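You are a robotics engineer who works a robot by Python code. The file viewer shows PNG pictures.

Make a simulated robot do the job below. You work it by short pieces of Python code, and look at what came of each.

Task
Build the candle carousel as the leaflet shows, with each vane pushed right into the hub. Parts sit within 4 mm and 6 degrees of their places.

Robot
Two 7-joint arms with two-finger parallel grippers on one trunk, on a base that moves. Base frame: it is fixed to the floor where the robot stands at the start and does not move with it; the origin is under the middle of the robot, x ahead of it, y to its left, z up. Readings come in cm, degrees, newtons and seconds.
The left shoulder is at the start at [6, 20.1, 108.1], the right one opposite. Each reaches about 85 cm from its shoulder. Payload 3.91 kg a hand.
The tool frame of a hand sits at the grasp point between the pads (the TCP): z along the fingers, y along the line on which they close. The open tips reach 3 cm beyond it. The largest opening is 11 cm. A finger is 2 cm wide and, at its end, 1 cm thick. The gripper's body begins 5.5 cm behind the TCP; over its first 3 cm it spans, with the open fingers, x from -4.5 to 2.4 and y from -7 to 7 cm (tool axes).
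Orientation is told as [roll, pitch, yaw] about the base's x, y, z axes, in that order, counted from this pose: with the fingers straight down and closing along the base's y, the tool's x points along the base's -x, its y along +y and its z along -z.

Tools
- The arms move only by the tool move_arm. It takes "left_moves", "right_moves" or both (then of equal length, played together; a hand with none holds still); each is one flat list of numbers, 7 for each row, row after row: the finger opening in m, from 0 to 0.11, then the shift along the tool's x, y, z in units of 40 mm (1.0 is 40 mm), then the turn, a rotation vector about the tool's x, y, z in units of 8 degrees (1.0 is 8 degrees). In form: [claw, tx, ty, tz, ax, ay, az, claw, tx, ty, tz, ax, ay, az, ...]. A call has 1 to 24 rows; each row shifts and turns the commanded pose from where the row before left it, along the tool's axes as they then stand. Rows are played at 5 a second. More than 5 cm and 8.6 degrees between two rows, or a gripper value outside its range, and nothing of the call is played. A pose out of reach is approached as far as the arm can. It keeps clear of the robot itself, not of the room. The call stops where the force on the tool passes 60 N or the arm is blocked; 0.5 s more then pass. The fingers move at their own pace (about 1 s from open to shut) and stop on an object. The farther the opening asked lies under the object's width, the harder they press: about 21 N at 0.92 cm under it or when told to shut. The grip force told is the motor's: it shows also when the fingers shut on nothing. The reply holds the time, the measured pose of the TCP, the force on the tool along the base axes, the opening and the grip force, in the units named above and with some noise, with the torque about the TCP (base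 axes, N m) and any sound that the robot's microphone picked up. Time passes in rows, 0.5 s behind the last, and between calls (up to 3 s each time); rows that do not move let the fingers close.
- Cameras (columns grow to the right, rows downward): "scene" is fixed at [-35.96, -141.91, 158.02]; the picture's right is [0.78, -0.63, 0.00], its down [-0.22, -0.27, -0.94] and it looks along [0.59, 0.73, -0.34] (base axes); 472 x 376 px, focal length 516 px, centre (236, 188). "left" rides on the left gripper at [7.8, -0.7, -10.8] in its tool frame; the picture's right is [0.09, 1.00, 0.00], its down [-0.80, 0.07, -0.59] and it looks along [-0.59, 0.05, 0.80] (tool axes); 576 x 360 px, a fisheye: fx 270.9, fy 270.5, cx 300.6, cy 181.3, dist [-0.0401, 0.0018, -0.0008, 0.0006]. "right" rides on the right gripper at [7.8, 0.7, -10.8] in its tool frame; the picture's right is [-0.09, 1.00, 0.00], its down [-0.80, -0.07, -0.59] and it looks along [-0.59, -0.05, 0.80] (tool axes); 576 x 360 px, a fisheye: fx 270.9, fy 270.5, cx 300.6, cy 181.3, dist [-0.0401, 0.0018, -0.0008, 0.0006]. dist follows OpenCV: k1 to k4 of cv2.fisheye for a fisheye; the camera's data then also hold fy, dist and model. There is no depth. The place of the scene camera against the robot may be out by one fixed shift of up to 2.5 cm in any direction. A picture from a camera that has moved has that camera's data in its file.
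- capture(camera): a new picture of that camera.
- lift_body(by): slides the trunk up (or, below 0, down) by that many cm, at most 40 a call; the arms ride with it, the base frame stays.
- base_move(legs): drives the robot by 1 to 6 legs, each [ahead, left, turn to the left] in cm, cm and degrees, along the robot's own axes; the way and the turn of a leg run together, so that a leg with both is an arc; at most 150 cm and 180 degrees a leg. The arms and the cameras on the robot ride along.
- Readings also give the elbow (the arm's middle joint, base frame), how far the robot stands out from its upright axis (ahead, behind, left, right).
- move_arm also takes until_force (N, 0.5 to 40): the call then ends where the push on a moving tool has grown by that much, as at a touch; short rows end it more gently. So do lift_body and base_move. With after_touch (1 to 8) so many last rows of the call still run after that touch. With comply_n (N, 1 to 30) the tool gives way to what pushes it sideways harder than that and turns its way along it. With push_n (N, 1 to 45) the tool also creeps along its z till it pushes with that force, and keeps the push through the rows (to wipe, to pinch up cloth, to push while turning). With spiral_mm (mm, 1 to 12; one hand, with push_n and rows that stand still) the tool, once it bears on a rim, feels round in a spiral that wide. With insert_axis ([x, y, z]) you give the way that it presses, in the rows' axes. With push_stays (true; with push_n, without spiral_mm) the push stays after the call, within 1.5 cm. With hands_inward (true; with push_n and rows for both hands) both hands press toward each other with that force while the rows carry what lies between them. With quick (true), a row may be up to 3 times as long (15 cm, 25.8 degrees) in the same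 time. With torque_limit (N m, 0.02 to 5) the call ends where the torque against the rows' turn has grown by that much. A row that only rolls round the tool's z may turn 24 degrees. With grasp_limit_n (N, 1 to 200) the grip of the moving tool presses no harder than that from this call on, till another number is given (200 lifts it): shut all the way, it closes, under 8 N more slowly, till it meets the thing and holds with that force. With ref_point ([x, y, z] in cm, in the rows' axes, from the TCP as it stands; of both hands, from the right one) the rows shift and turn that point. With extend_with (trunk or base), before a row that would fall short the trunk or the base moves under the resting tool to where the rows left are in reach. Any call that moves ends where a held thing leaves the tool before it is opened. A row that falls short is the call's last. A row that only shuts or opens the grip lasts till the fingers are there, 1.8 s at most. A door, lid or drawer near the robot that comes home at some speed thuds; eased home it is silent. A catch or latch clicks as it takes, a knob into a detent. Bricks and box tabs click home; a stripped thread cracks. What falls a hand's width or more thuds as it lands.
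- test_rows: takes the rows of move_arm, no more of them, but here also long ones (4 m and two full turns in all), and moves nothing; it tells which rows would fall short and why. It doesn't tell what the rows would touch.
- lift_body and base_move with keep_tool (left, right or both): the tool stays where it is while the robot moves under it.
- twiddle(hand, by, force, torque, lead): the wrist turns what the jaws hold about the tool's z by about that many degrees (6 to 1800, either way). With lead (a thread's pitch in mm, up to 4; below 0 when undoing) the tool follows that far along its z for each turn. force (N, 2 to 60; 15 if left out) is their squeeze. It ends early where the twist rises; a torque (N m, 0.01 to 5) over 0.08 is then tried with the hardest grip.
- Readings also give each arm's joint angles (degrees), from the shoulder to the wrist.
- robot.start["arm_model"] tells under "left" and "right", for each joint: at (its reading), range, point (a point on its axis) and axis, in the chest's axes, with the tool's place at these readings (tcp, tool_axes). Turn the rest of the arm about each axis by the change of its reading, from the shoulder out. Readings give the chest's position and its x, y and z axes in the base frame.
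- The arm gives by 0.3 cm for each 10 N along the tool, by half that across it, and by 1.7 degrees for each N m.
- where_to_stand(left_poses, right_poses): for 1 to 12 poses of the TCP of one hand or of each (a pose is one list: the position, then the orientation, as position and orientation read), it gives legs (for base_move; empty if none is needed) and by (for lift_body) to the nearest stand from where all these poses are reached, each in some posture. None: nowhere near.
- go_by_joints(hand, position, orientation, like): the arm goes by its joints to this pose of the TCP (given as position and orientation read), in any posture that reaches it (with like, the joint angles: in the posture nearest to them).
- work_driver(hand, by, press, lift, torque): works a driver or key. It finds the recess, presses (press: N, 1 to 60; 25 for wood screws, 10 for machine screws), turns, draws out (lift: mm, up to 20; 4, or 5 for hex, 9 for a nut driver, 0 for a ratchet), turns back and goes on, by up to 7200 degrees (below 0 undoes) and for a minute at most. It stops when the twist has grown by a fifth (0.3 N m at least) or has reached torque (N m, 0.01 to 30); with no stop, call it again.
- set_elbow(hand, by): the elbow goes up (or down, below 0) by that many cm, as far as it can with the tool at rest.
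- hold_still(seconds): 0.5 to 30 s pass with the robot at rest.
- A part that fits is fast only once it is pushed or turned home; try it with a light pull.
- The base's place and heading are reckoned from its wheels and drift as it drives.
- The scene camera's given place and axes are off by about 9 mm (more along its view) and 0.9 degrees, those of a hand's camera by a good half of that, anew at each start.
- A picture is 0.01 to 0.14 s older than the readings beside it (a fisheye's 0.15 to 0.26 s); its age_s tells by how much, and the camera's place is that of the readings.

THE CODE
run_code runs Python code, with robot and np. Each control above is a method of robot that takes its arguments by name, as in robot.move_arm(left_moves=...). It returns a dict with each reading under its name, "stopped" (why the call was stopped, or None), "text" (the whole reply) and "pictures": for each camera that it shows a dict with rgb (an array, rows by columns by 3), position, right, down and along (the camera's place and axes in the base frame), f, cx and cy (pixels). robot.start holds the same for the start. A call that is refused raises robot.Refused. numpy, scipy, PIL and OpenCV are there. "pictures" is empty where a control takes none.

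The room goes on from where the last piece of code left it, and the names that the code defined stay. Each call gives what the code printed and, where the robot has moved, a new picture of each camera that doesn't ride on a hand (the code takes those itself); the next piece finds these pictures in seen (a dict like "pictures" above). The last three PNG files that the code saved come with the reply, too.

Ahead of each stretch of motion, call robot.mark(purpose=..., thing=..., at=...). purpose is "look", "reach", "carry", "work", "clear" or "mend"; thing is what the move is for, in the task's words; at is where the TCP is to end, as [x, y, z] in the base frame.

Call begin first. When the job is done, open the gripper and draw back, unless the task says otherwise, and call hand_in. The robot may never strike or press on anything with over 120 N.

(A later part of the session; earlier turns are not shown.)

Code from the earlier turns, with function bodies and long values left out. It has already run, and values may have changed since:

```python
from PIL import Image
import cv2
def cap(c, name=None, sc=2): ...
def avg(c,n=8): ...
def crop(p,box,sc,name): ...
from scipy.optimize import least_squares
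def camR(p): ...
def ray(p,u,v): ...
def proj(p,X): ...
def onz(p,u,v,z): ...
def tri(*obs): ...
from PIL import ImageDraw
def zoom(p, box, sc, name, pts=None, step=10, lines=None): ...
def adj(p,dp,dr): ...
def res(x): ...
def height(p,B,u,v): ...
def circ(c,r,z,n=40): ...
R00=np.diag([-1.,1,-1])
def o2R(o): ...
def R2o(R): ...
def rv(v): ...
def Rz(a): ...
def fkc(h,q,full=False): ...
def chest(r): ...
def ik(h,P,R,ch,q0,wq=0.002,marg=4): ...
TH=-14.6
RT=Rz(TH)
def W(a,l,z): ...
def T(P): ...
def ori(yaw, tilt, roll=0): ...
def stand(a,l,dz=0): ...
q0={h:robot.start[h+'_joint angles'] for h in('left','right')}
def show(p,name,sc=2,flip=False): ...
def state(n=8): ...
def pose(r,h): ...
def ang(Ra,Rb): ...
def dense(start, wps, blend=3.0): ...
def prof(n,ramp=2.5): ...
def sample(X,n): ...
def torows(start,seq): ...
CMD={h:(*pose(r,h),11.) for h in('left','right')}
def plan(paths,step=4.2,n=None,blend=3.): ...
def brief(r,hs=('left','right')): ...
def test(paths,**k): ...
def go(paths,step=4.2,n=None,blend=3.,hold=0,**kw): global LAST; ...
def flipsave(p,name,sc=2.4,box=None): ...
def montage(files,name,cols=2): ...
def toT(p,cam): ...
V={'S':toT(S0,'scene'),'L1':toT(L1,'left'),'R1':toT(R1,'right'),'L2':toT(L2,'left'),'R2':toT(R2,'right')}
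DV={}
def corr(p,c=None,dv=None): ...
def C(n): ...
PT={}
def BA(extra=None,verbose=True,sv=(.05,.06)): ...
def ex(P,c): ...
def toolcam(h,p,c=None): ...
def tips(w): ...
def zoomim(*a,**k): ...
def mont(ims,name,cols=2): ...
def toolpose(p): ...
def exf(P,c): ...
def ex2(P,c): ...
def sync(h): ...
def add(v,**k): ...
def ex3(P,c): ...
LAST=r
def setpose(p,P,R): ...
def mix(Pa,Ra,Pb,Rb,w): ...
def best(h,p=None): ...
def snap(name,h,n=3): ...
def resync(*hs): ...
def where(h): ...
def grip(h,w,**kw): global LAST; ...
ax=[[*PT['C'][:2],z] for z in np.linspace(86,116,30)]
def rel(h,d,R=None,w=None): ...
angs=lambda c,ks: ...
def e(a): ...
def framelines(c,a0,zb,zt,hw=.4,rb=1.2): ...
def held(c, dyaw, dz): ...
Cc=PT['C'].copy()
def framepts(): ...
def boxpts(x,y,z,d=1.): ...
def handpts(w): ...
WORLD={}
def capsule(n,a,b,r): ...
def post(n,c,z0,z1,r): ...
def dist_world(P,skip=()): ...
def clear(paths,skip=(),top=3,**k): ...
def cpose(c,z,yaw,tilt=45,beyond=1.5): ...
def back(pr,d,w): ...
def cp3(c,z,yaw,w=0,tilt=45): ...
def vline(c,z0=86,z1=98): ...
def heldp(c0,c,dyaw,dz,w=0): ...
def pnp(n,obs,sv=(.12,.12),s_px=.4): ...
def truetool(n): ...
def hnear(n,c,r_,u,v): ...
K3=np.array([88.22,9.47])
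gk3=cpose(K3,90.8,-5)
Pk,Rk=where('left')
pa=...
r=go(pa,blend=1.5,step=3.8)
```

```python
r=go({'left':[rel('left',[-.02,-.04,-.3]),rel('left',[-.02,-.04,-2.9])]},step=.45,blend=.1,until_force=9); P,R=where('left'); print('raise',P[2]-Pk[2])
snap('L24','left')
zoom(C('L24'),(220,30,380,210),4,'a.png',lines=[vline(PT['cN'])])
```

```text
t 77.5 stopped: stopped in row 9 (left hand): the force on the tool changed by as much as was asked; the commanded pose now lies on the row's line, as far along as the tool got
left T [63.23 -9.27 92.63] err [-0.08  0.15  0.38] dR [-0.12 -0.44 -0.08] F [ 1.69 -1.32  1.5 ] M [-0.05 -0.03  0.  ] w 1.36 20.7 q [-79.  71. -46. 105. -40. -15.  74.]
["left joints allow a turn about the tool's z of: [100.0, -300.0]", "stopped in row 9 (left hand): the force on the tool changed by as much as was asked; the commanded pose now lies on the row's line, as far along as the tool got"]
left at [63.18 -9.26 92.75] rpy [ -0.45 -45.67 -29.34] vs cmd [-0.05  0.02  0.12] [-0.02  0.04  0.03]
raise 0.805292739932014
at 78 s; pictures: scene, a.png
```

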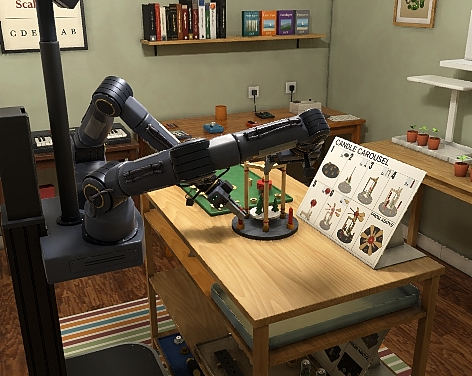

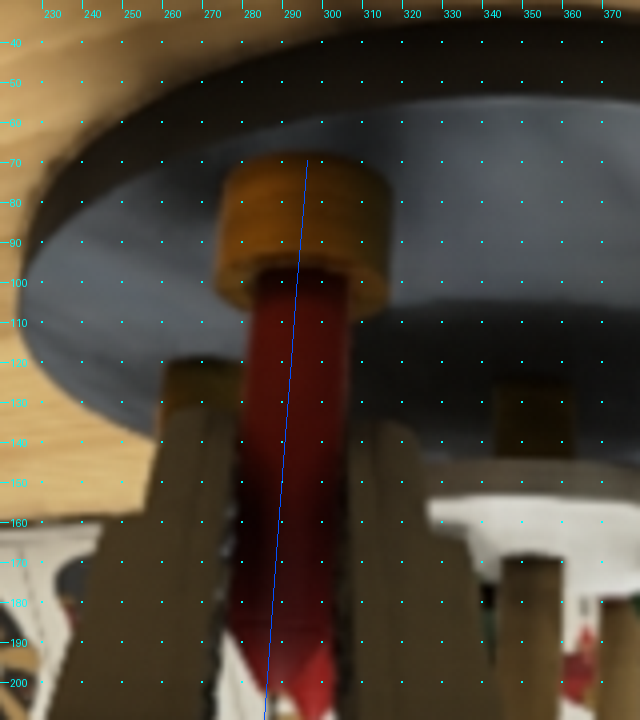

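```python
from scipy.ndimage import map_coordinates, gaussian_filter
def hubgeo(c,phi,G,Rt=np.eye(3)):
    # c: centre at slot height; G: apothem, up, down, sigma, slot half length, half width
    A,up,dn,sg,hl,hw=G; Rc=A/np.cos(np.pi/6); c=np.array(c); Z=Rt[:,2]; E=lambda a:Rt@e(a)
    top=[c+E(phi+30+60*k)*Rc+Z*up for k in range(6)]; bot=[c+E(phi+30+60*k)*Rc-Z*dn for k in range(6)]
    slots=[]
    for k in range(6):
        n=E(phi+60*k); t=E(phi+60*k+90); u=t*np.cos(np.radians(sg))+Z*np.sin(np.radians(sg)); v=np.cross(n,u)
        slots.append((c+n*A,n,u,v,[c+n*A+u*hl*i+v*hw*j for i,j in((1,1),(1,-1),(-1,-1),(-1,1))]))
    return top,bot,slots,Z
def hubsegs(c,phi,G,cam,Rt=np.eye(3),mincos=.25,slot=True):
    top,bot,slots,Z=hubgeo(c,phi,G,Rt); S_=[]
    vis=[np.dot(cam-s[0],s[1])/np.linalg.norm(cam-s[0]) for s in slots]; up=np.dot(cam-top[0],Z)/np.linalg.norm(cam-top[0])
    for k in range(6):
        if vis[k]>0 or up>.03: S_.append((('top',k),top[k-1],top[k]))
        if vis[k]>.05: S_.append((('bot',k),bot[k-1],bot[k]))
        if vis[k]>0 or vis[(k+1)%6]>0: S_.append((('side',k),top[k],bot[k]))
        if slot and vis[k]>mincos:
            for j in range(4): S_.append((('slot',k,j),slots[k][4][j-1],slots[k][4][j]))
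    return S_
def findedges(p,segs,rng=2.5,mask=None,minstr=5,sp=2.):
    img=p.get('_lin')
    if img is None: img=gaussian_filter(p['rgb'].astype(float),(.4,.4,0))
    out=[]; tt=np.arange(-rng-.5,rng+.51,.25)
    for key,a,b in segs:
        L=np.linalg.norm(proj(p,a)-proj(p,b))
        if L<3: continue
        m=min(.4,1.8/L); n=max(1,int(L*(1-2*m)/sp)+1)
        for f in (np.linspace(m,1-m,n) if n>1 else [.5]):
            X=a+(b-a)*f; q=proj(p,X); d=proj(p,X+(b-a)*.01)-q; d/=np.linalg.norm(d); nn=np.array([-d[1],d[0]])
            if not(3<q[0]<img.shape[1]-4 and 3<q[1]<img.shape[0]-4) or (mask and mask(q,X,key)): continue
            pr=np.mean([[map_coordinates(img[...,ch],[q[1]+nn[1]*tt+d[1]*o,q[0]+nn[0]*tt+d[0]*o],order=1) for ch in range(3)] for o in(-.7,0,.7)],0)
            g_=np.linalg.norm(pr[:,4:]-pr[:,:-4],axis=0); t2=tt[2:-2]; i=np.argmax(g_*np.exp(-.5*(t2/(rng*1.2))**2)); 
            while 0<i<len(g_)-1 and max(g_[i-1],g_[i+1])>g_[i]: i+=1 if g_[i+1]>g_[i-1] else -1
            if i in(0,len(g_)-1) or g_[i]<minstr: continue
            w=np.maximum(g_-.6*g_[i],0)*(np.abs(t2-t2[i])<1.3); off=(w@t2)/w.sum()
            out.append((key,f,q+nn*off,nn,g_[i]))
    return out
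def edgefit(x0,model,views,prior,rngs=(3.5,2.5,1.5,1.5),mask=None,spx=.4,minstr=5):
    # model(x,view)->(camera,segments)
    x=np.array(x0,float)
    for rg in rngs:
        M={v:findedges(*model(x,v),rng=rg,mask=(mask or {}).get(v),minstr=minstr) for v in views}
        keys={v:model(x,v)[1] for v in views}
        def f(y):
            r=[prior(y)]
            for v in views:
                if not M[v]: continue
                p,sg=model(y,v); D={k:(a,b) for k,a,b in keys[v]}; D.update({k:(a,b) for k,a,b in sg})
                X=np.array([D[k][0]+(D[k][1]-D[k][0])*t for k,t,_,_,_ in M[v]]); e_=np.sum((proj(p,X)-np.array([m[2] for m in M[v]]))*np.array([m[3] for m in M[v]]),1)/spx
                r.append(np.sign(e_)*np.sqrt(np.log1p(e_*e_))*.8)
            return np.concatenate(r)
        s=least_squares(f,x,max_nfev=25); x=s.x
    sd=np.sqrt(np.diag(np.linalg.pinv(s.jac.T@s.jac))); return x,sd,{v:len(M[v]) for v in views},s.cost
def seglines(segs): return [np.linspace(a,b,4) for k,a,b in segs]
pnp('L22',{'h2':(289.7,46.7),'h3':(295.3,98.7)})
man={'L22':[('t',1,372,157),('t',0,388.5,139.5),('t',5,465.3,134.3),('t',4,493,151),('b',0,386.5,87.5),('b',5,457.3,80.7),('b',4,486.5,106)],'L19':[('t',0,372.5,159.3),('t',5,426.5,152),('t',4,469.3,161.3),('b',0,372.5,118.5),('b',5,424.3,107.3),('b',4,464.8,120.7)]}
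def f(x):
    top,bot,_,_=hubgeo(x[:3],x[3],[x[4],x[5],x[5],30,.5,.15]); return np.concatenate([proj(C(v),(top if k=='t' else bot)[i])-[a,b] for v in man for k,i,a,b in man[v]])
s=least_squares(f,[85.7,16.1,89,200,2.5,1.2]); print(s.x,np.abs(s.fun).max())
hv=['L22','L19','L16','L3','R15','L15']
def hm(x,v):
    i=hv.index(v); p=corr(V[v],None,DV.get(v,np.zeros(6))+x[10+6*i:16+6*i]); return p,hubsegs(x[:3],x[3],x[4:10],p['position'])
x0=np.r_[s.x[:5],s.x[5],s.x[5],30,.52,.18,np.zeros(36)]
x,sd,nn,cst=edgefit(x0,hm,hv,lambda y:np.r_[y[10:]/.08,(y[5]-y[6])/.2])
print(x[:10],sd[:10],nn,cst); print(x[10:].reshape(-1,6)); HX=x.copy()
ims=[]
for v in hv[:4]:
    p,sg=hm(x,v); q=proj(p,x[:3]); ims.append(zoomim(p,(q[0]-70,max(0,q[1]-55),q[0]+70,q[1]+70),5.5,lines=seglines(sg)))
mont(ims,'a.png')
```

```text
L22 shift(T) [-0.04 -0.   -0.08] rot [ 0.02  0.01 -0.  ] res [-0.06 -0.01  0.09 -0.05]
[ 86.1   16.45  89.17 210.58   2.78   1.19] 0.7370188879130524
[ 86.08  16.45  89.21 210.57   2.78   1.17   1.2   34.98   0.51   0.21] [0.08 0.04 0.04 0.1  0.01 0.01 0.01 0.76 0.01 0.  ] {'L22': 309, 'L19': 212, 'L16': 172, 'L3': 157, 'R15': 110, 'L15': 103} 129.4370965512672
[[ 0.03  0.    0.06  0.16  0.01  0.06]
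 [ 0.01  0.03  0.04  0.05  0.02 -0.07]
 [-0.03  0.    0.04  0.02 -0.03 -0.01]
 [-0.05  0.06 -0.05  0.03 -0.03 -0.01]
 [ 0.05 -0.01 -0.01  0.04  0.02  0.  ]
 [-0.02 -0.07 -0.05  0.06 -0.02  0.01]]
at 78 s; pictures: a.png
```

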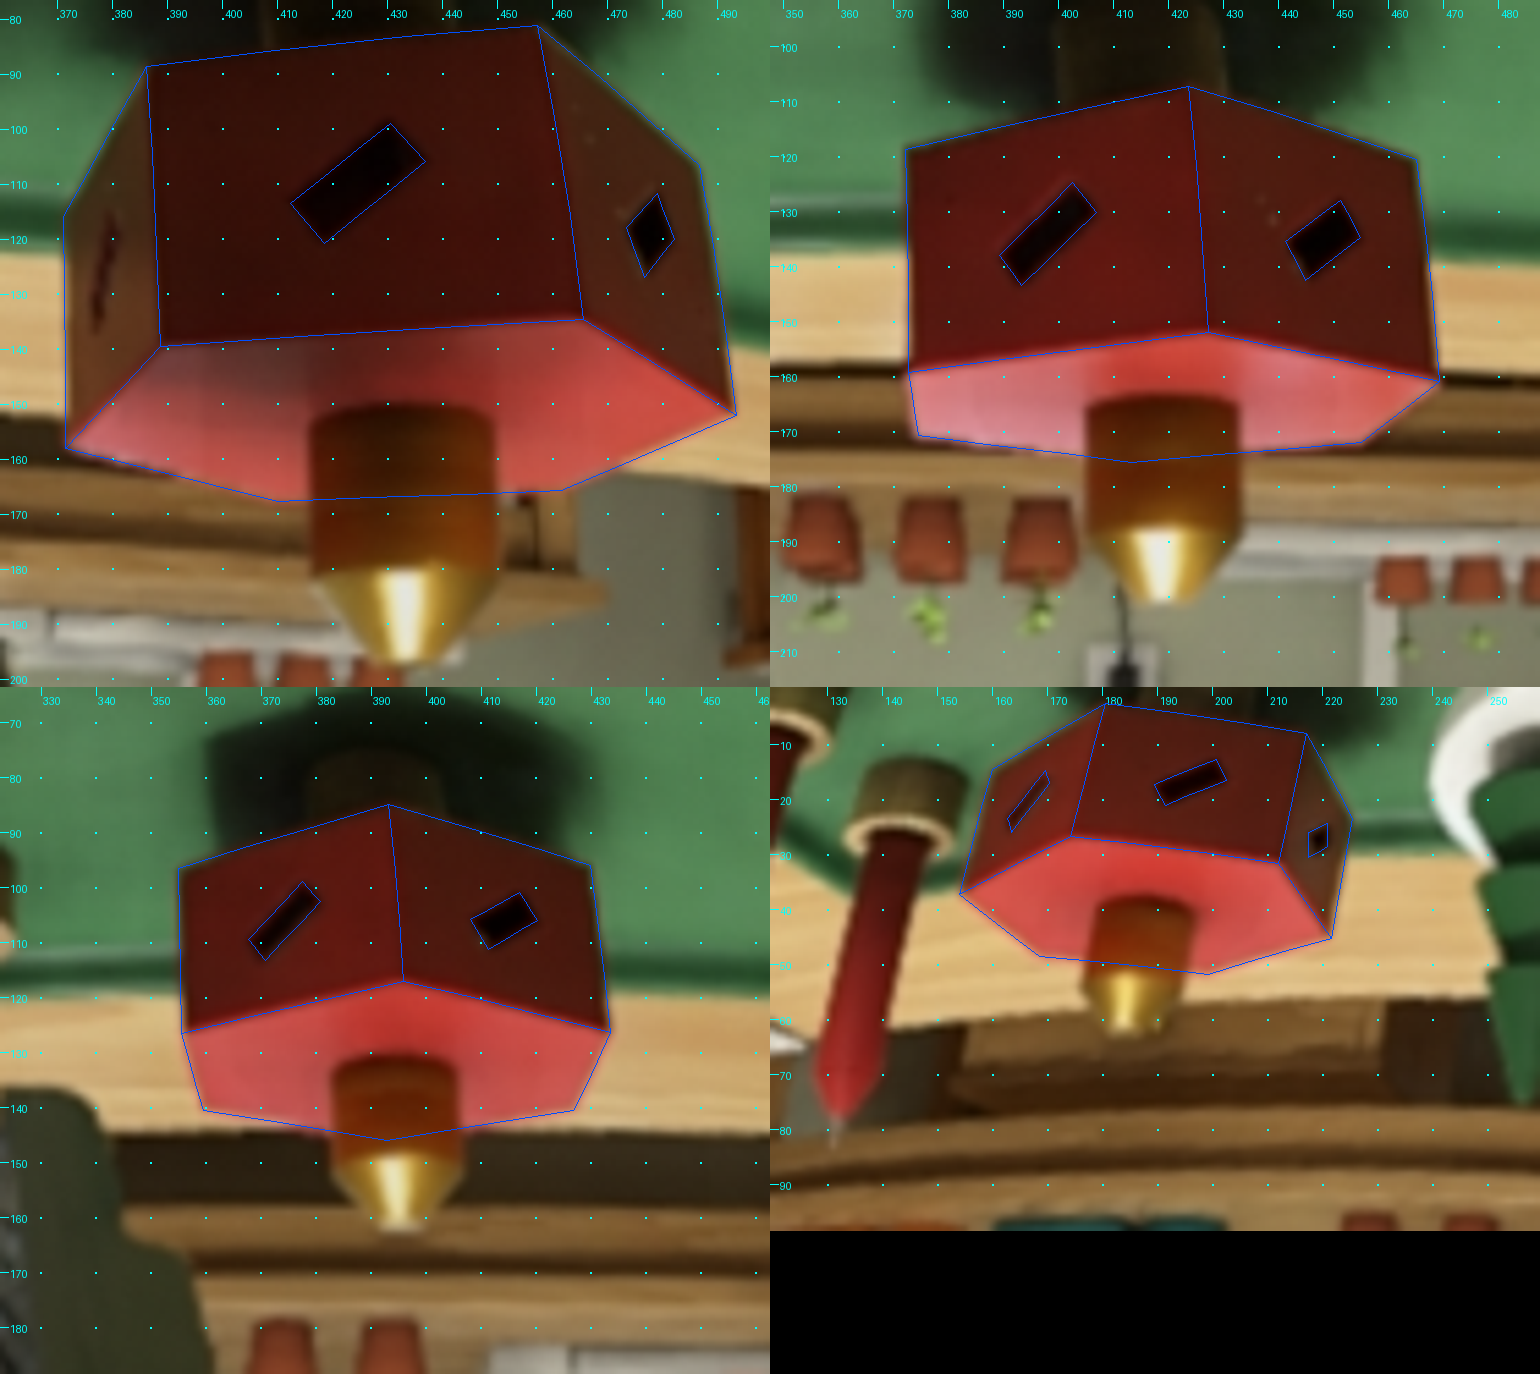

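```python
HG=np.array([2.79,1.19,1.19,35,.51,.21])
def vanepoly(G):
    tl,tw,sw,xw,ww,xc,wc,L=G   # tenon length, half widths..., x runs from the tip (0) backward (negative)
    h=[(0,tw),(-tl,tw),(-tl,sw),(-xw,ww),(-xc,wc)]
    return np.array([(x,y,0) for x,y in h]+[(-L,0,0)]+[(x,-y,0) for x,y in h[::-1]])
def ortho(p,c,half,sc,z=None):
    n=[int(2*h*sc) for h in half]; a=c[0]+half[0]-(np.arange(n[0])+.5)/sc; l=c[1]+half[1]-(np.arange(n[1])+.5)/sc
    X=np.stack(np.broadcast_arrays(a[:,None],l[None,:],c[2]),-1); q=proj(p,X).astype(np.float32)
    im=Image.fromarray(cv2.remap(p['rgb'],q[...,0],q[...,1],cv2.INTER_CUBIC)); d=ImageDraw.Draw(im)
    for A_ in range(int(c[0]-half[0])+1,int(c[0]+half[0])+1):
        y=(c[0]+half[0]-A_)*sc; d.text((2,y-5),str(A_),fill=(0,255,255))
        for L_ in range(int(np.floor(c[1]-half[1]))+1,int(np.floor(c[1]+half[1]))+1):
            x=(c[1]+half[1]-L_)*sc; d.rectangle([x-.5,y-.5,x+.5,y+.5],fill=(255,0,255)); d.text((x-5,2),str(L_),fill=(0,255,255))
    return im
mont([ortho(C('L1'),[67.5,10.3,86.9],[6.5,4],60),ortho(C('R15'),[70.5,10.3,86.9],[3.5,4],60),ortho(C('L1'),[76,30,85.9],[6.5,6.5],50)],'a.png',3)
def vori(psi,tau=35,sg=35): return Rz(TH+psi)@rv([-sg,0,0])@rv([0,-tau,0])@R00
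ch=chest(LAST); ch=(ch[0]-ch[1][:,0]*1.3*0,ch[1]); qn=LAST['left_joint angles']
P,Q=fkc('left',qn); print(ch[0]+ch[1]@P,LAST['left_position'],LAST['trunk travel left (down, up)'])
for psi in(-130,-100,-70,-40,-10,20,50):
    R=vori(psi); P=W(*Cc[:2],111)-RT@e(psi)*9.8-R[:,2]*2.2
    for qs in(q0['left'],qn):
        q,er=ik('left',P,R,ch,qs); print(psi,q.round(),round(er,2),end='   ')
    print()
```

```text
[ 59.95 -25.21  92.  ] [58.85, -24.91, 92.63] [-52.6, 6.4]
-130 [-21.  72.  10.  16.   7. 111. -79.] 11.24   -130 [ -23.   72.   -4.   17. -160. -111.   99.] 11.28   
-100 [-14.  71.  30.  20.   0. 111. -52.] 2.68   -100 [ -17.   69.    7.   20. -160. -111.  124.] 2.76   
-70 [-10.  46.  16.  64.  18.  76. -40.] 0.0   -70 [ -35.   48.  -32.   64. -129.  -87.  124.] 0.01   
-40 [-14.  29.  17.  95.  19.  38. -16.] 0.01   -40 [ -50.   32.  -33.   95. -127.  -50.  141.] 0.0   
-10 [-46.  26.  -2. 105. -23.  16.  59.] 0.02   -10 [-37.  27.   9. 105. -39.  18.  73.] 0.0   
20 [-69.  40. -15.  92. -54.  35. 124.] 0.01   20 [-86.  46. -41.  92. -22.  26. 102.] 0.01   
50 [-70.  61. -13.  60. -48.  67. 137.] 0.01   50 [-86.  71. -54.  60.  -6.  58. 118.] 0.02
at 78 s; pictures: a.png
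```

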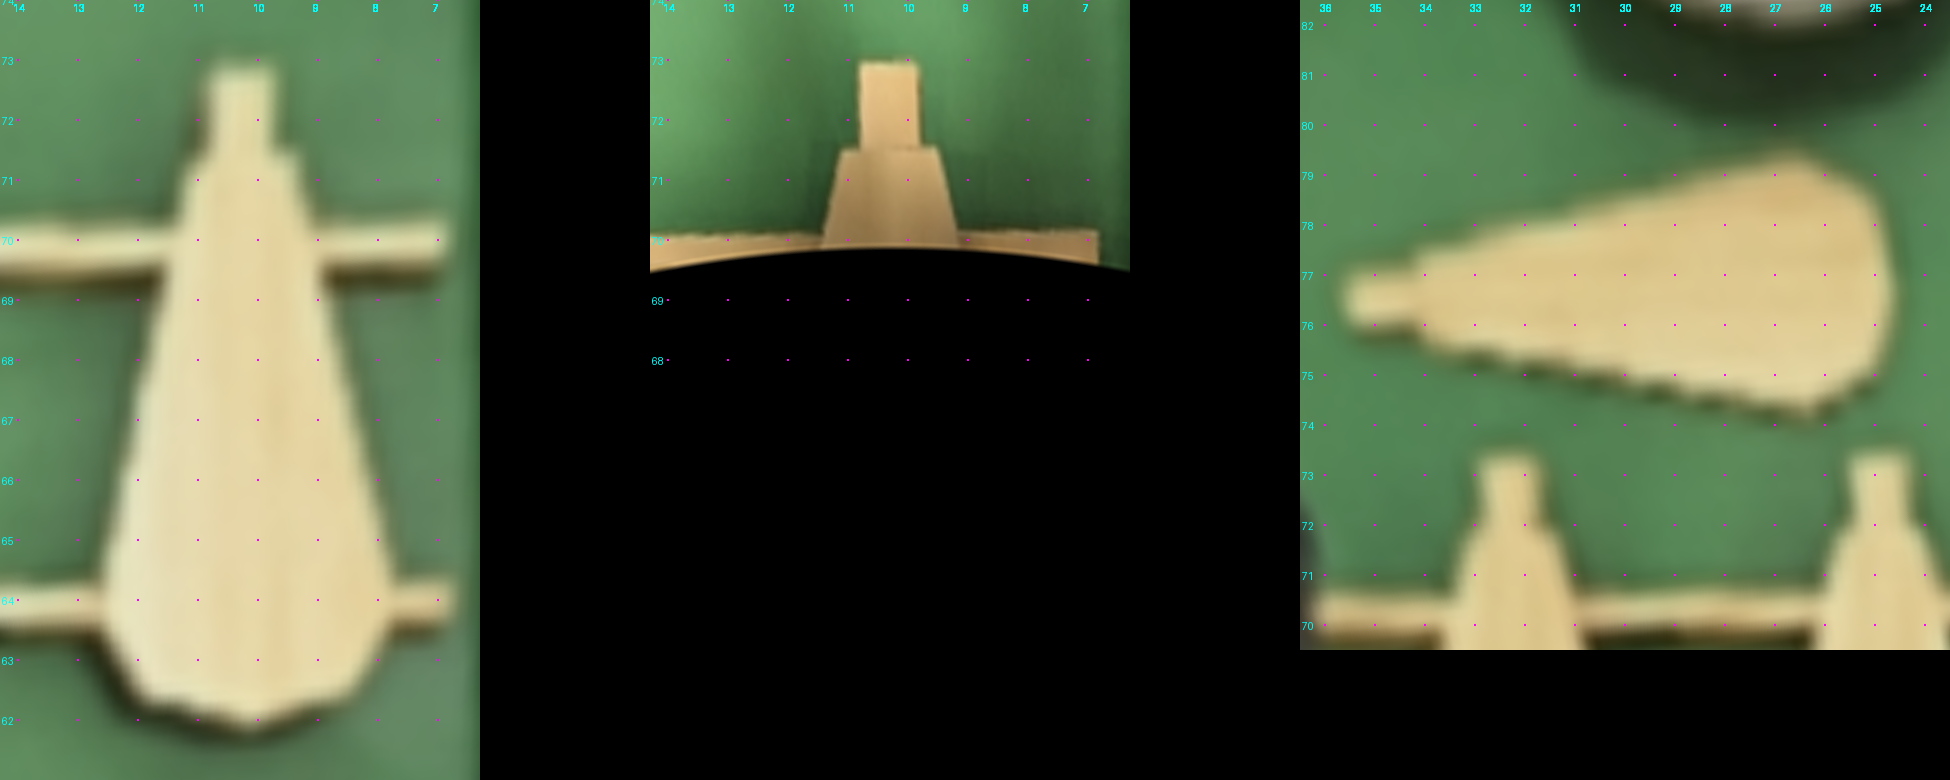

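```python
def bright(p,g=.5,k=1):
    q=dict(p); q['rgb']=(255*np.clip(k*p['rgb']/255.,0,1)**g).astype(np.uint8); return q
mont([zoomim(bright(C('L22'),.5,3),(400,88,450,130),14),zoomim(bright(C('L19'),.5,3),(380,115,462,152),9),zoomim(C('R15'),(295,0,350,42),13),zoomim(C('R15'),(460,30,576,100),6.3)],'a.png')
zoom(C('R3'),(505,65,576,120),16,'b.png')
```

```text
at 78 s; pictures: a.png, b.png
```

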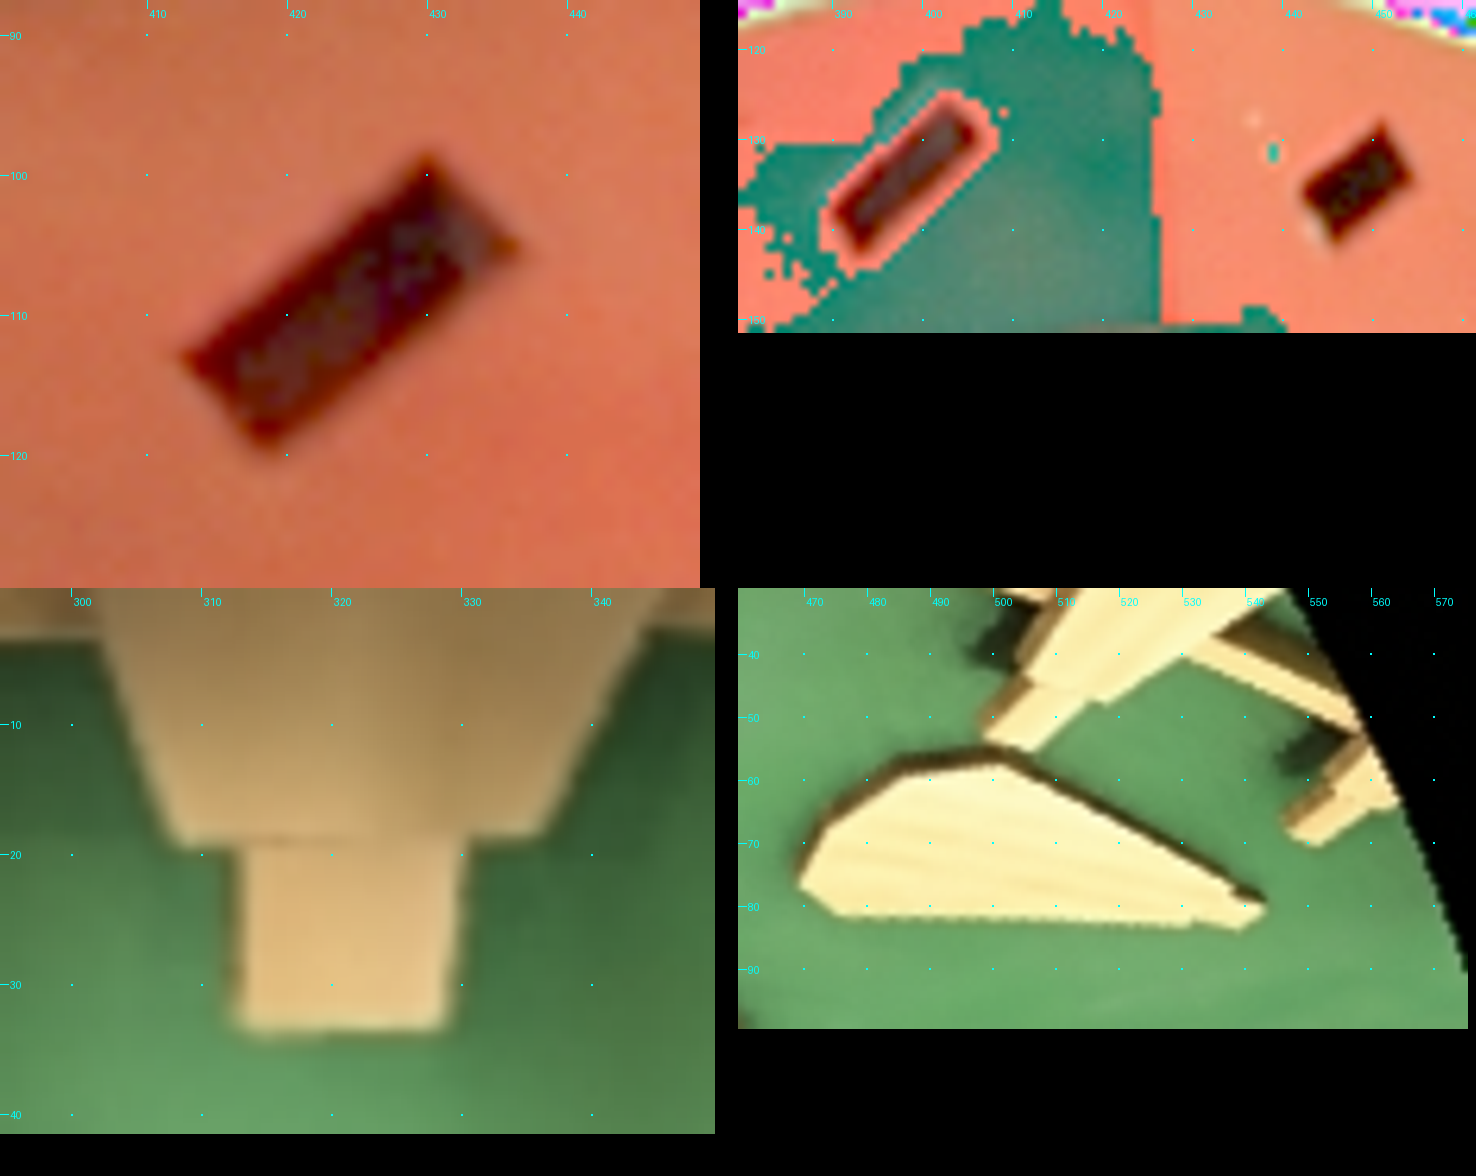

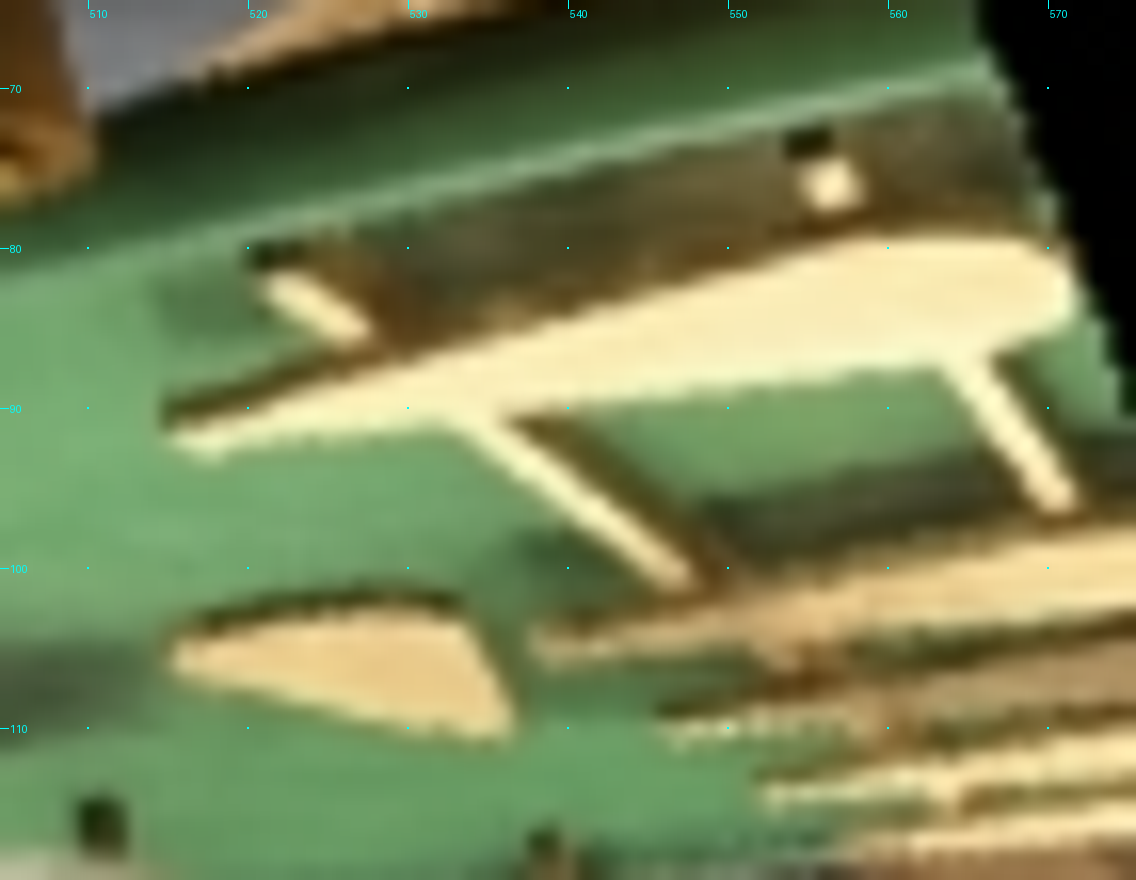

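```python
def bright(p,g=.5,k=1):
    q=dict(p); q['rgb']=(255*np.clip(k*p['rgb'].astype(float)/255.,0,1)**g).astype(np.uint8); return q
robot.mark(purpose="clear",thing="third candle",at=list(back(CMD['left'],4.5,3)[0]))
r=grip('left',3.0); resync('left'); post('k3',PT['cN'],86,94.4,.7)
HC=HX[:3].copy(); WORLD.pop('hub'); gh=cpose(HC,89.45,0.57,45,1.3)
pa={'left':[back(CMD['left'],4.5,3.0),(W(63,8,98),ori(-15,45),5),(W(74,16.3,97.5),ori(0,45),7.6),back(gh,5,7.6),(*gh,7.4)]}
clear(pa,blend=2,top=5); test(pa)
robot.mark(purpose="reach",thing="hub",at=list(gh[0]))
r=go(pa,blend=2,step=3.8); where('left'); snap('L25','left')
p=C('L25'); zoom(p,(180,40,410,230),5,'a.png',lines=seglines(hubsegs(HC,HX[3],HG,p['position'])))
```

```text
t 78.5 stopped: None
left T [63.27 -9.1  92.6 ] err [ 0.04  0.17 -0.03] dR [0.36 0.49 0.07] F [-0.79 -0.93  0.4 ] M [ 0.01 -0.02 -0.01] w 3.02 0.1 q [-79.  70. -45. 105. -41. -14.  74.]
["left joints allow a turn about the tool's z of: [100.0, -300.0]"]
left [((0.7, 0), ('finger', 'k3')), ((1.5, 13), ('finger', 'floor')), ((1.8, 13), ('finger', 'h3')), ((2.3, 0), ('finger', 'cN')), ((2.5, 13), ('finger', 'h2'))]
hand-hand 14.9 rows 14
14 every row is in reach
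t 82.0 stopped: None
left T [85.22 16.14 90.55] err [ 0.06 -0.29  0.18] dR [ 0.21 -0.2  -0.36] F [-0.15  0.17 -0.1 ] M [-0.01  0.01  0.01] w 7.49 0.2 q [-35.  66. -39.  83. -49.  -2.  70.]
["left joints allow a turn about the tool's z of: [320.0, -250.0]"]
left at [85.2  16.19 90.6 ] rpy [  0.25 -45.26   0.06] vs cmd [ 0.04 -0.24  0.23] [ 0.18 -0.26 -0.33]
at 82 s; pictures: scene, a.png
```

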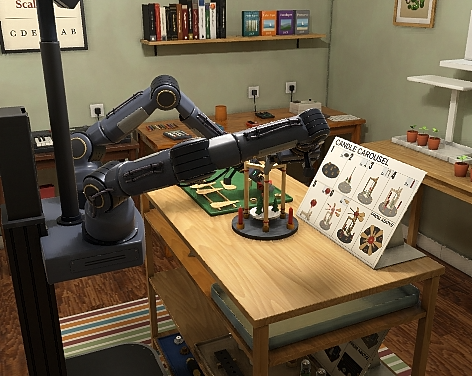

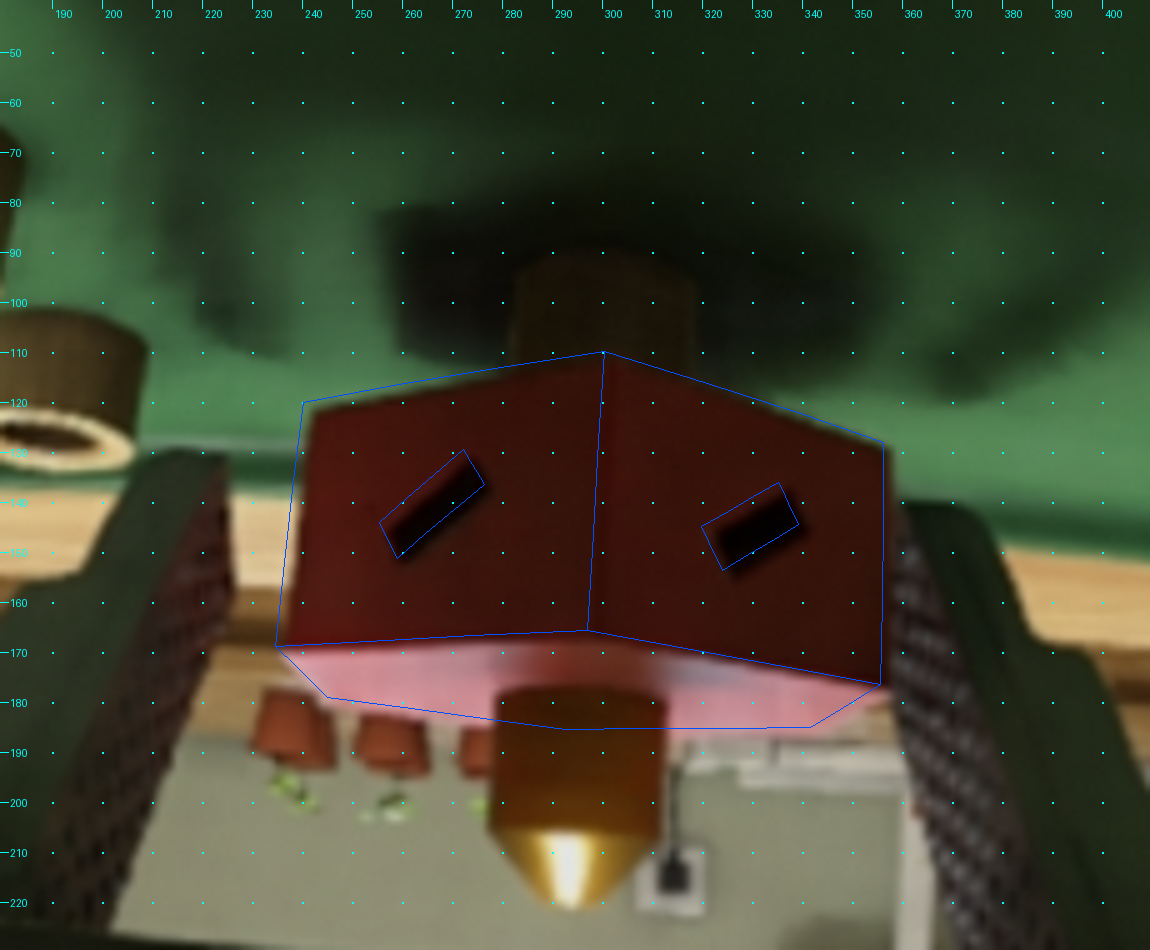

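```python
def fithub(views,c0,phi0,sc=.3,sphi=5,stilt=.7,sv=.02,mask=None,rngs=(4,2.5,1.5,1.5),slot=True,minstr=5):
    def m(x,v):
        i=views.index(v); p=corr(V[v],None,DV.get(v,np.zeros(6))+x[6+6*i:12+6*i]); return p,hubsegs(x[:3],x[3],HG,p['position'],rv([x[4],x[5],0]),slot=slot)
    x0=np.r_[c0,phi0,0,0,np.zeros(6*len(views))]; svv=np.repeat(sv if np.ndim(sv) else [sv]*len(views),6)
    x,sd,nn,cst=edgefit(x0,m,views,lambda y:np.r_[(y[:3]-c0)/sc,(y[3]-phi0)/sphi,y[4:6]/stilt,y[6:]/svv],rngs=rngs,mask=mask,minstr=minstr)
    print('hub',x[:6],'+-',sd[:6],nn,round(cst,1)); return x,m
x,m=fithub(['L25'],HC,HX[3]); P,R=best('left'); print('in tool',R.T@(x[:3]-P)); dy=(R.T@(x[:3]-P))[1]
resync('left')
r=go({'left':[rel('left',[0,dy,0],R=Rz(.4)@CMD['left'][1],w=6.3)]},n=2); where('left')
r=grip('left',4.4); Pk,Rk=where('left'); snap('L26','left')
x,m=fithub(['L26'],x[:3],x[3]); HT=(Rk.T@(x[:3]-Pk),Rk.T@rv([x[4],x[5],0])@Rz(x[3])); print(HT[0])
p,sg=m(x,'L26'); zoom(p,(180,40,410,230),4,'a.png',lines=seglines(sg))
```

```text
hub [ 86.05  16.53  89.3  210.32  -0.05  -0.44] +- [0.02 0.02 0.02 0.23 0.09 0.09] {'L25': 253} 30.8
in tool [0.33 0.33 1.52]
t 82.9 stopped: None
left T [85.33 16.45 90.62] err [ 0.13 -0.07  0.02] dR [ 0.03  0.16 -0.12] F [-0.41 -0.    0.2 ] M [-0.05  0.02 -0.03] w 6.28 0.1 q [-35.  66. -39.  83. -48.  -2.  70.]
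["left joints allow a turn about the tool's z of: [320.0, -250.0]"]
left at [85.22 16.45 90.61] rpy [  0.33 -45.12   0.41] vs cmd [ 0.02 -0.07  0.01] [0.06 0.14 0.01]
t 83.7 stopped: None
left T [85.42 16.69 90.62] err [0.22 0.17 0.02] dR [ 0.03  0.16 -0.12] F [0.53 0.34 1.7 ] M [-0.01  0.03 -0.02] w 5.57 21.4 q [-35.  66. -39.  83. -49.  -1.  70.]
["left joints allow a turn about the tool's z of: [320.0, -250.0]"]
left at [85.29 16.62 90.62] rpy [  0.34 -45.09   0.4 ] vs cmd [0.09 0.1  0.01] [0.06 0.18 0.  ]
hub [ 86.11  16.65  89.28 210.29  -0.06  -0.31] +- [0.02 0.02 0.02 0.22 0.09 0.09] {'L26': 257} 27.0
[0.37 0.01 1.52]
at 84 s; pictures: scene, a.png
```

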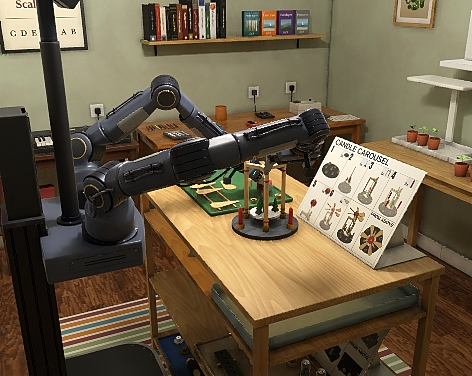

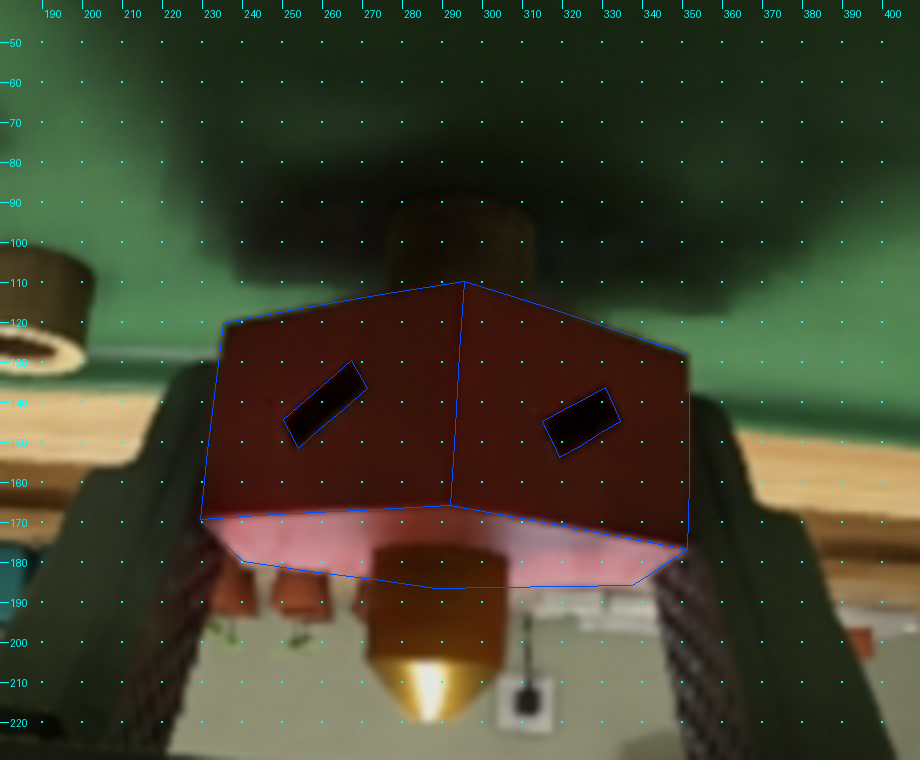

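```python
HCk=Pk+Rk@HT[0]; resync('left'); post('hubstand',HC,85,88.3,1.1)
pa={'left':[heldp(HCk,HCk,0,5),heldp(HCk,[82,13],-10,17),heldp(HCk,[76,0],-35,27),heldp(HCk,Cc,-45.3,27.3),heldp(HCk,Cc,-45.3,26)]}
clear(pa,blend=1.5); test(pa)
robot.mark(purpose="carry",thing="hub",at=list(heldp(HCk,Cc,-45.3,22)[0]))
r=go(pa,blend=1.5,step=3.8); where('left')
snap('L27','left');snap('R27','right')
P,R=best('left'); hc=P+R@HT[0]; print(hc)
p=C('L27'); zoom(p,(180,0,410,230),4.5,'a.png',lines=[ax]+seglines(hubsegs(hc,165,HG,p['position'])))
p=C('R27'); zoom(p,(260,130,380,235),9,'b.png',lines=[ax]+seglines(hubsegs(hc,165,HG,p['position'])))
```

```text
left [((1.0, 0), ('finger', 'hubstand')), ((2.7, 13), ('finger', 'rod')), ((3.0, 0), ('finger', 'floor'))]
hand-hand 14.3 rows 14
14 every row is in reach
t 87.1 stopped: None
left T [ 72.95  -8.6  116.5 ] err [ 0.2  -0.02 -0.12] dR [-0.37  0.07 -0.01] F [-0.3   0.75 -1.1 ] M [-0.03  0.01 -0.04] w 5.57 21.5 q [-27.  42.  21.  75. -38.  37.  13.]
["left joints allow a turn about the tool's z of: [200.0, -220.0]"]
left at [ 72.88  -8.57 116.52] rpy [ -0.08 -45.25 -44.45] vs cmd [ 0.13  0.01 -0.1 ] [-0.33  0.09  0.15]
[ 73.47  -9.13 115.19]
at 87 s; pictures: scene, a.png, b.png
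```

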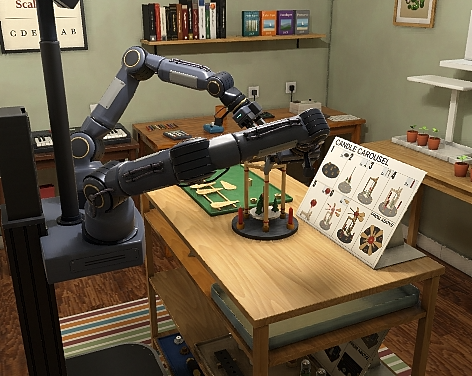

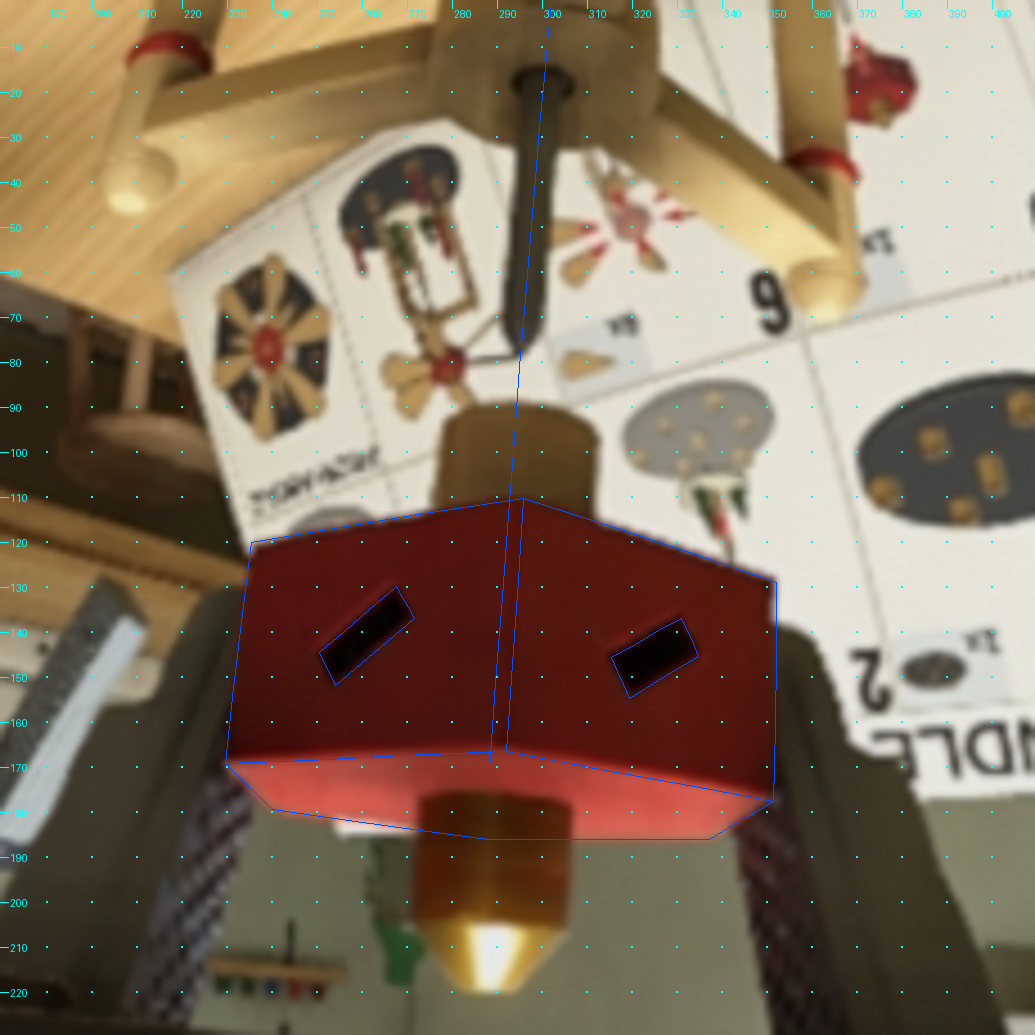

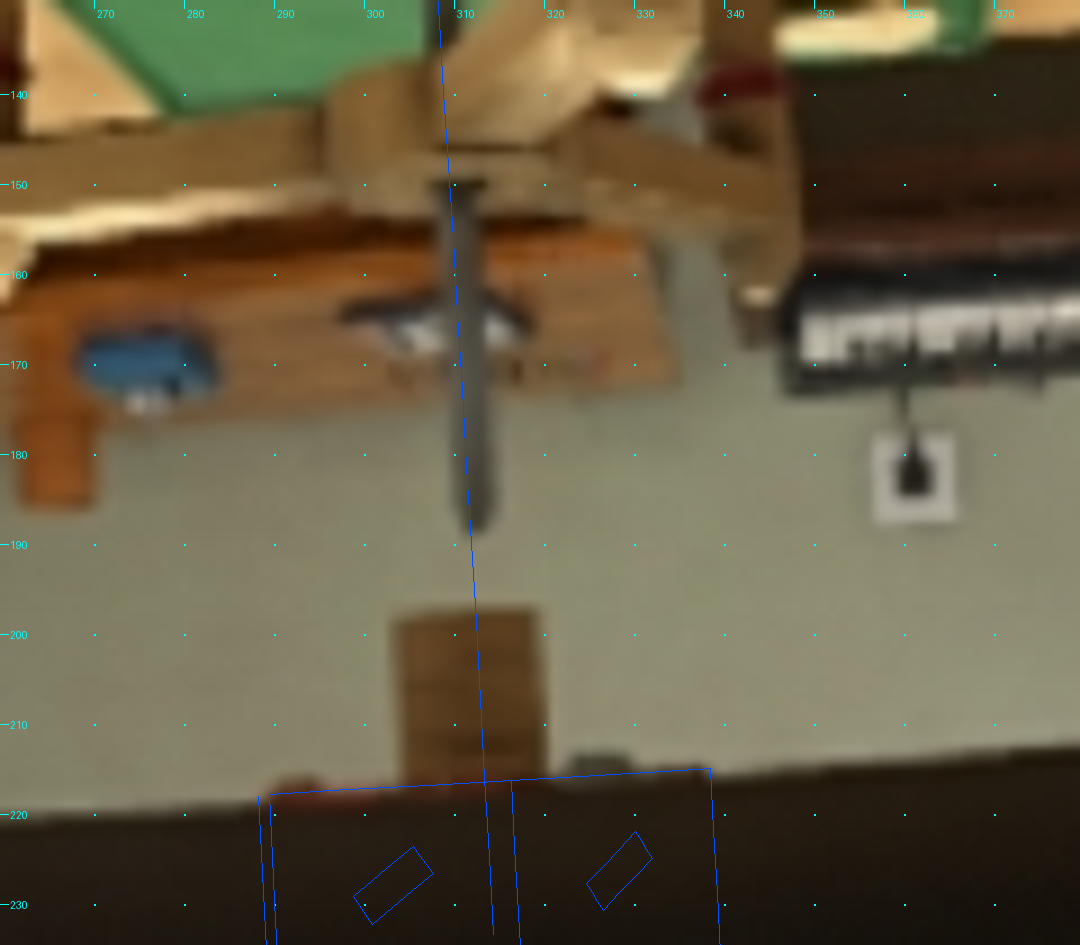

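```python
WORLD.pop('hubstand')
r=go({'left':[rel('left',[-.22,.12,-.3]),rel('left',[-.22,.12,-5.3])]},step=.45,blend=.1,until_force=6); P,R=where('left'); hc=P+R@HT[0]; print(hc)
snap('L28','left');snap('R28','right')
p=C('L28'); zoom(p,(180,0,410,230),4,'a.png',lines=[ax]+seglines(hubsegs(hc,165,HG,p['position'])))
p=C('R28'); zoom(p,(260,130,380,235),8,'b.png',lines=[ax]+seglines(hubsegs(hc,165,HG,p['position'])))
```

```text
t 89.9 stopped: stopped in row 11 (left hand): the force on the tool changed by as much as was asked; the commanded pose now lies on the row's line, as far along as the tool got
left T [ 72.72  -8.55 113.41] err [ 0.19 -0.1   2.09] dR [-0.55 -0.32  0.23] F [-0.24 -0.27  0.  ] M [-0.   -0.02  0.04] w 5.57 20.7 q [-27.  43.  18.  79. -40.  31.  16.]
["left joints allow a turn about the tool's z of: [200.0, -220.0]", "stopped in row 11 (left hand): the force on the tool changed by as much as was asked; the commanded pose now lies on the row's line, as far along as the tool got"]
left at [ 72.66  -8.65 113.41] rpy [  0.06 -45.6  -44.44] vs cmd [-0.06 -0.09  0.  ] [0.05 0.09 0.04]
[ 73.26  -9.21 112.09]
at 90 s; pictures: scene, a.png, b.png
```

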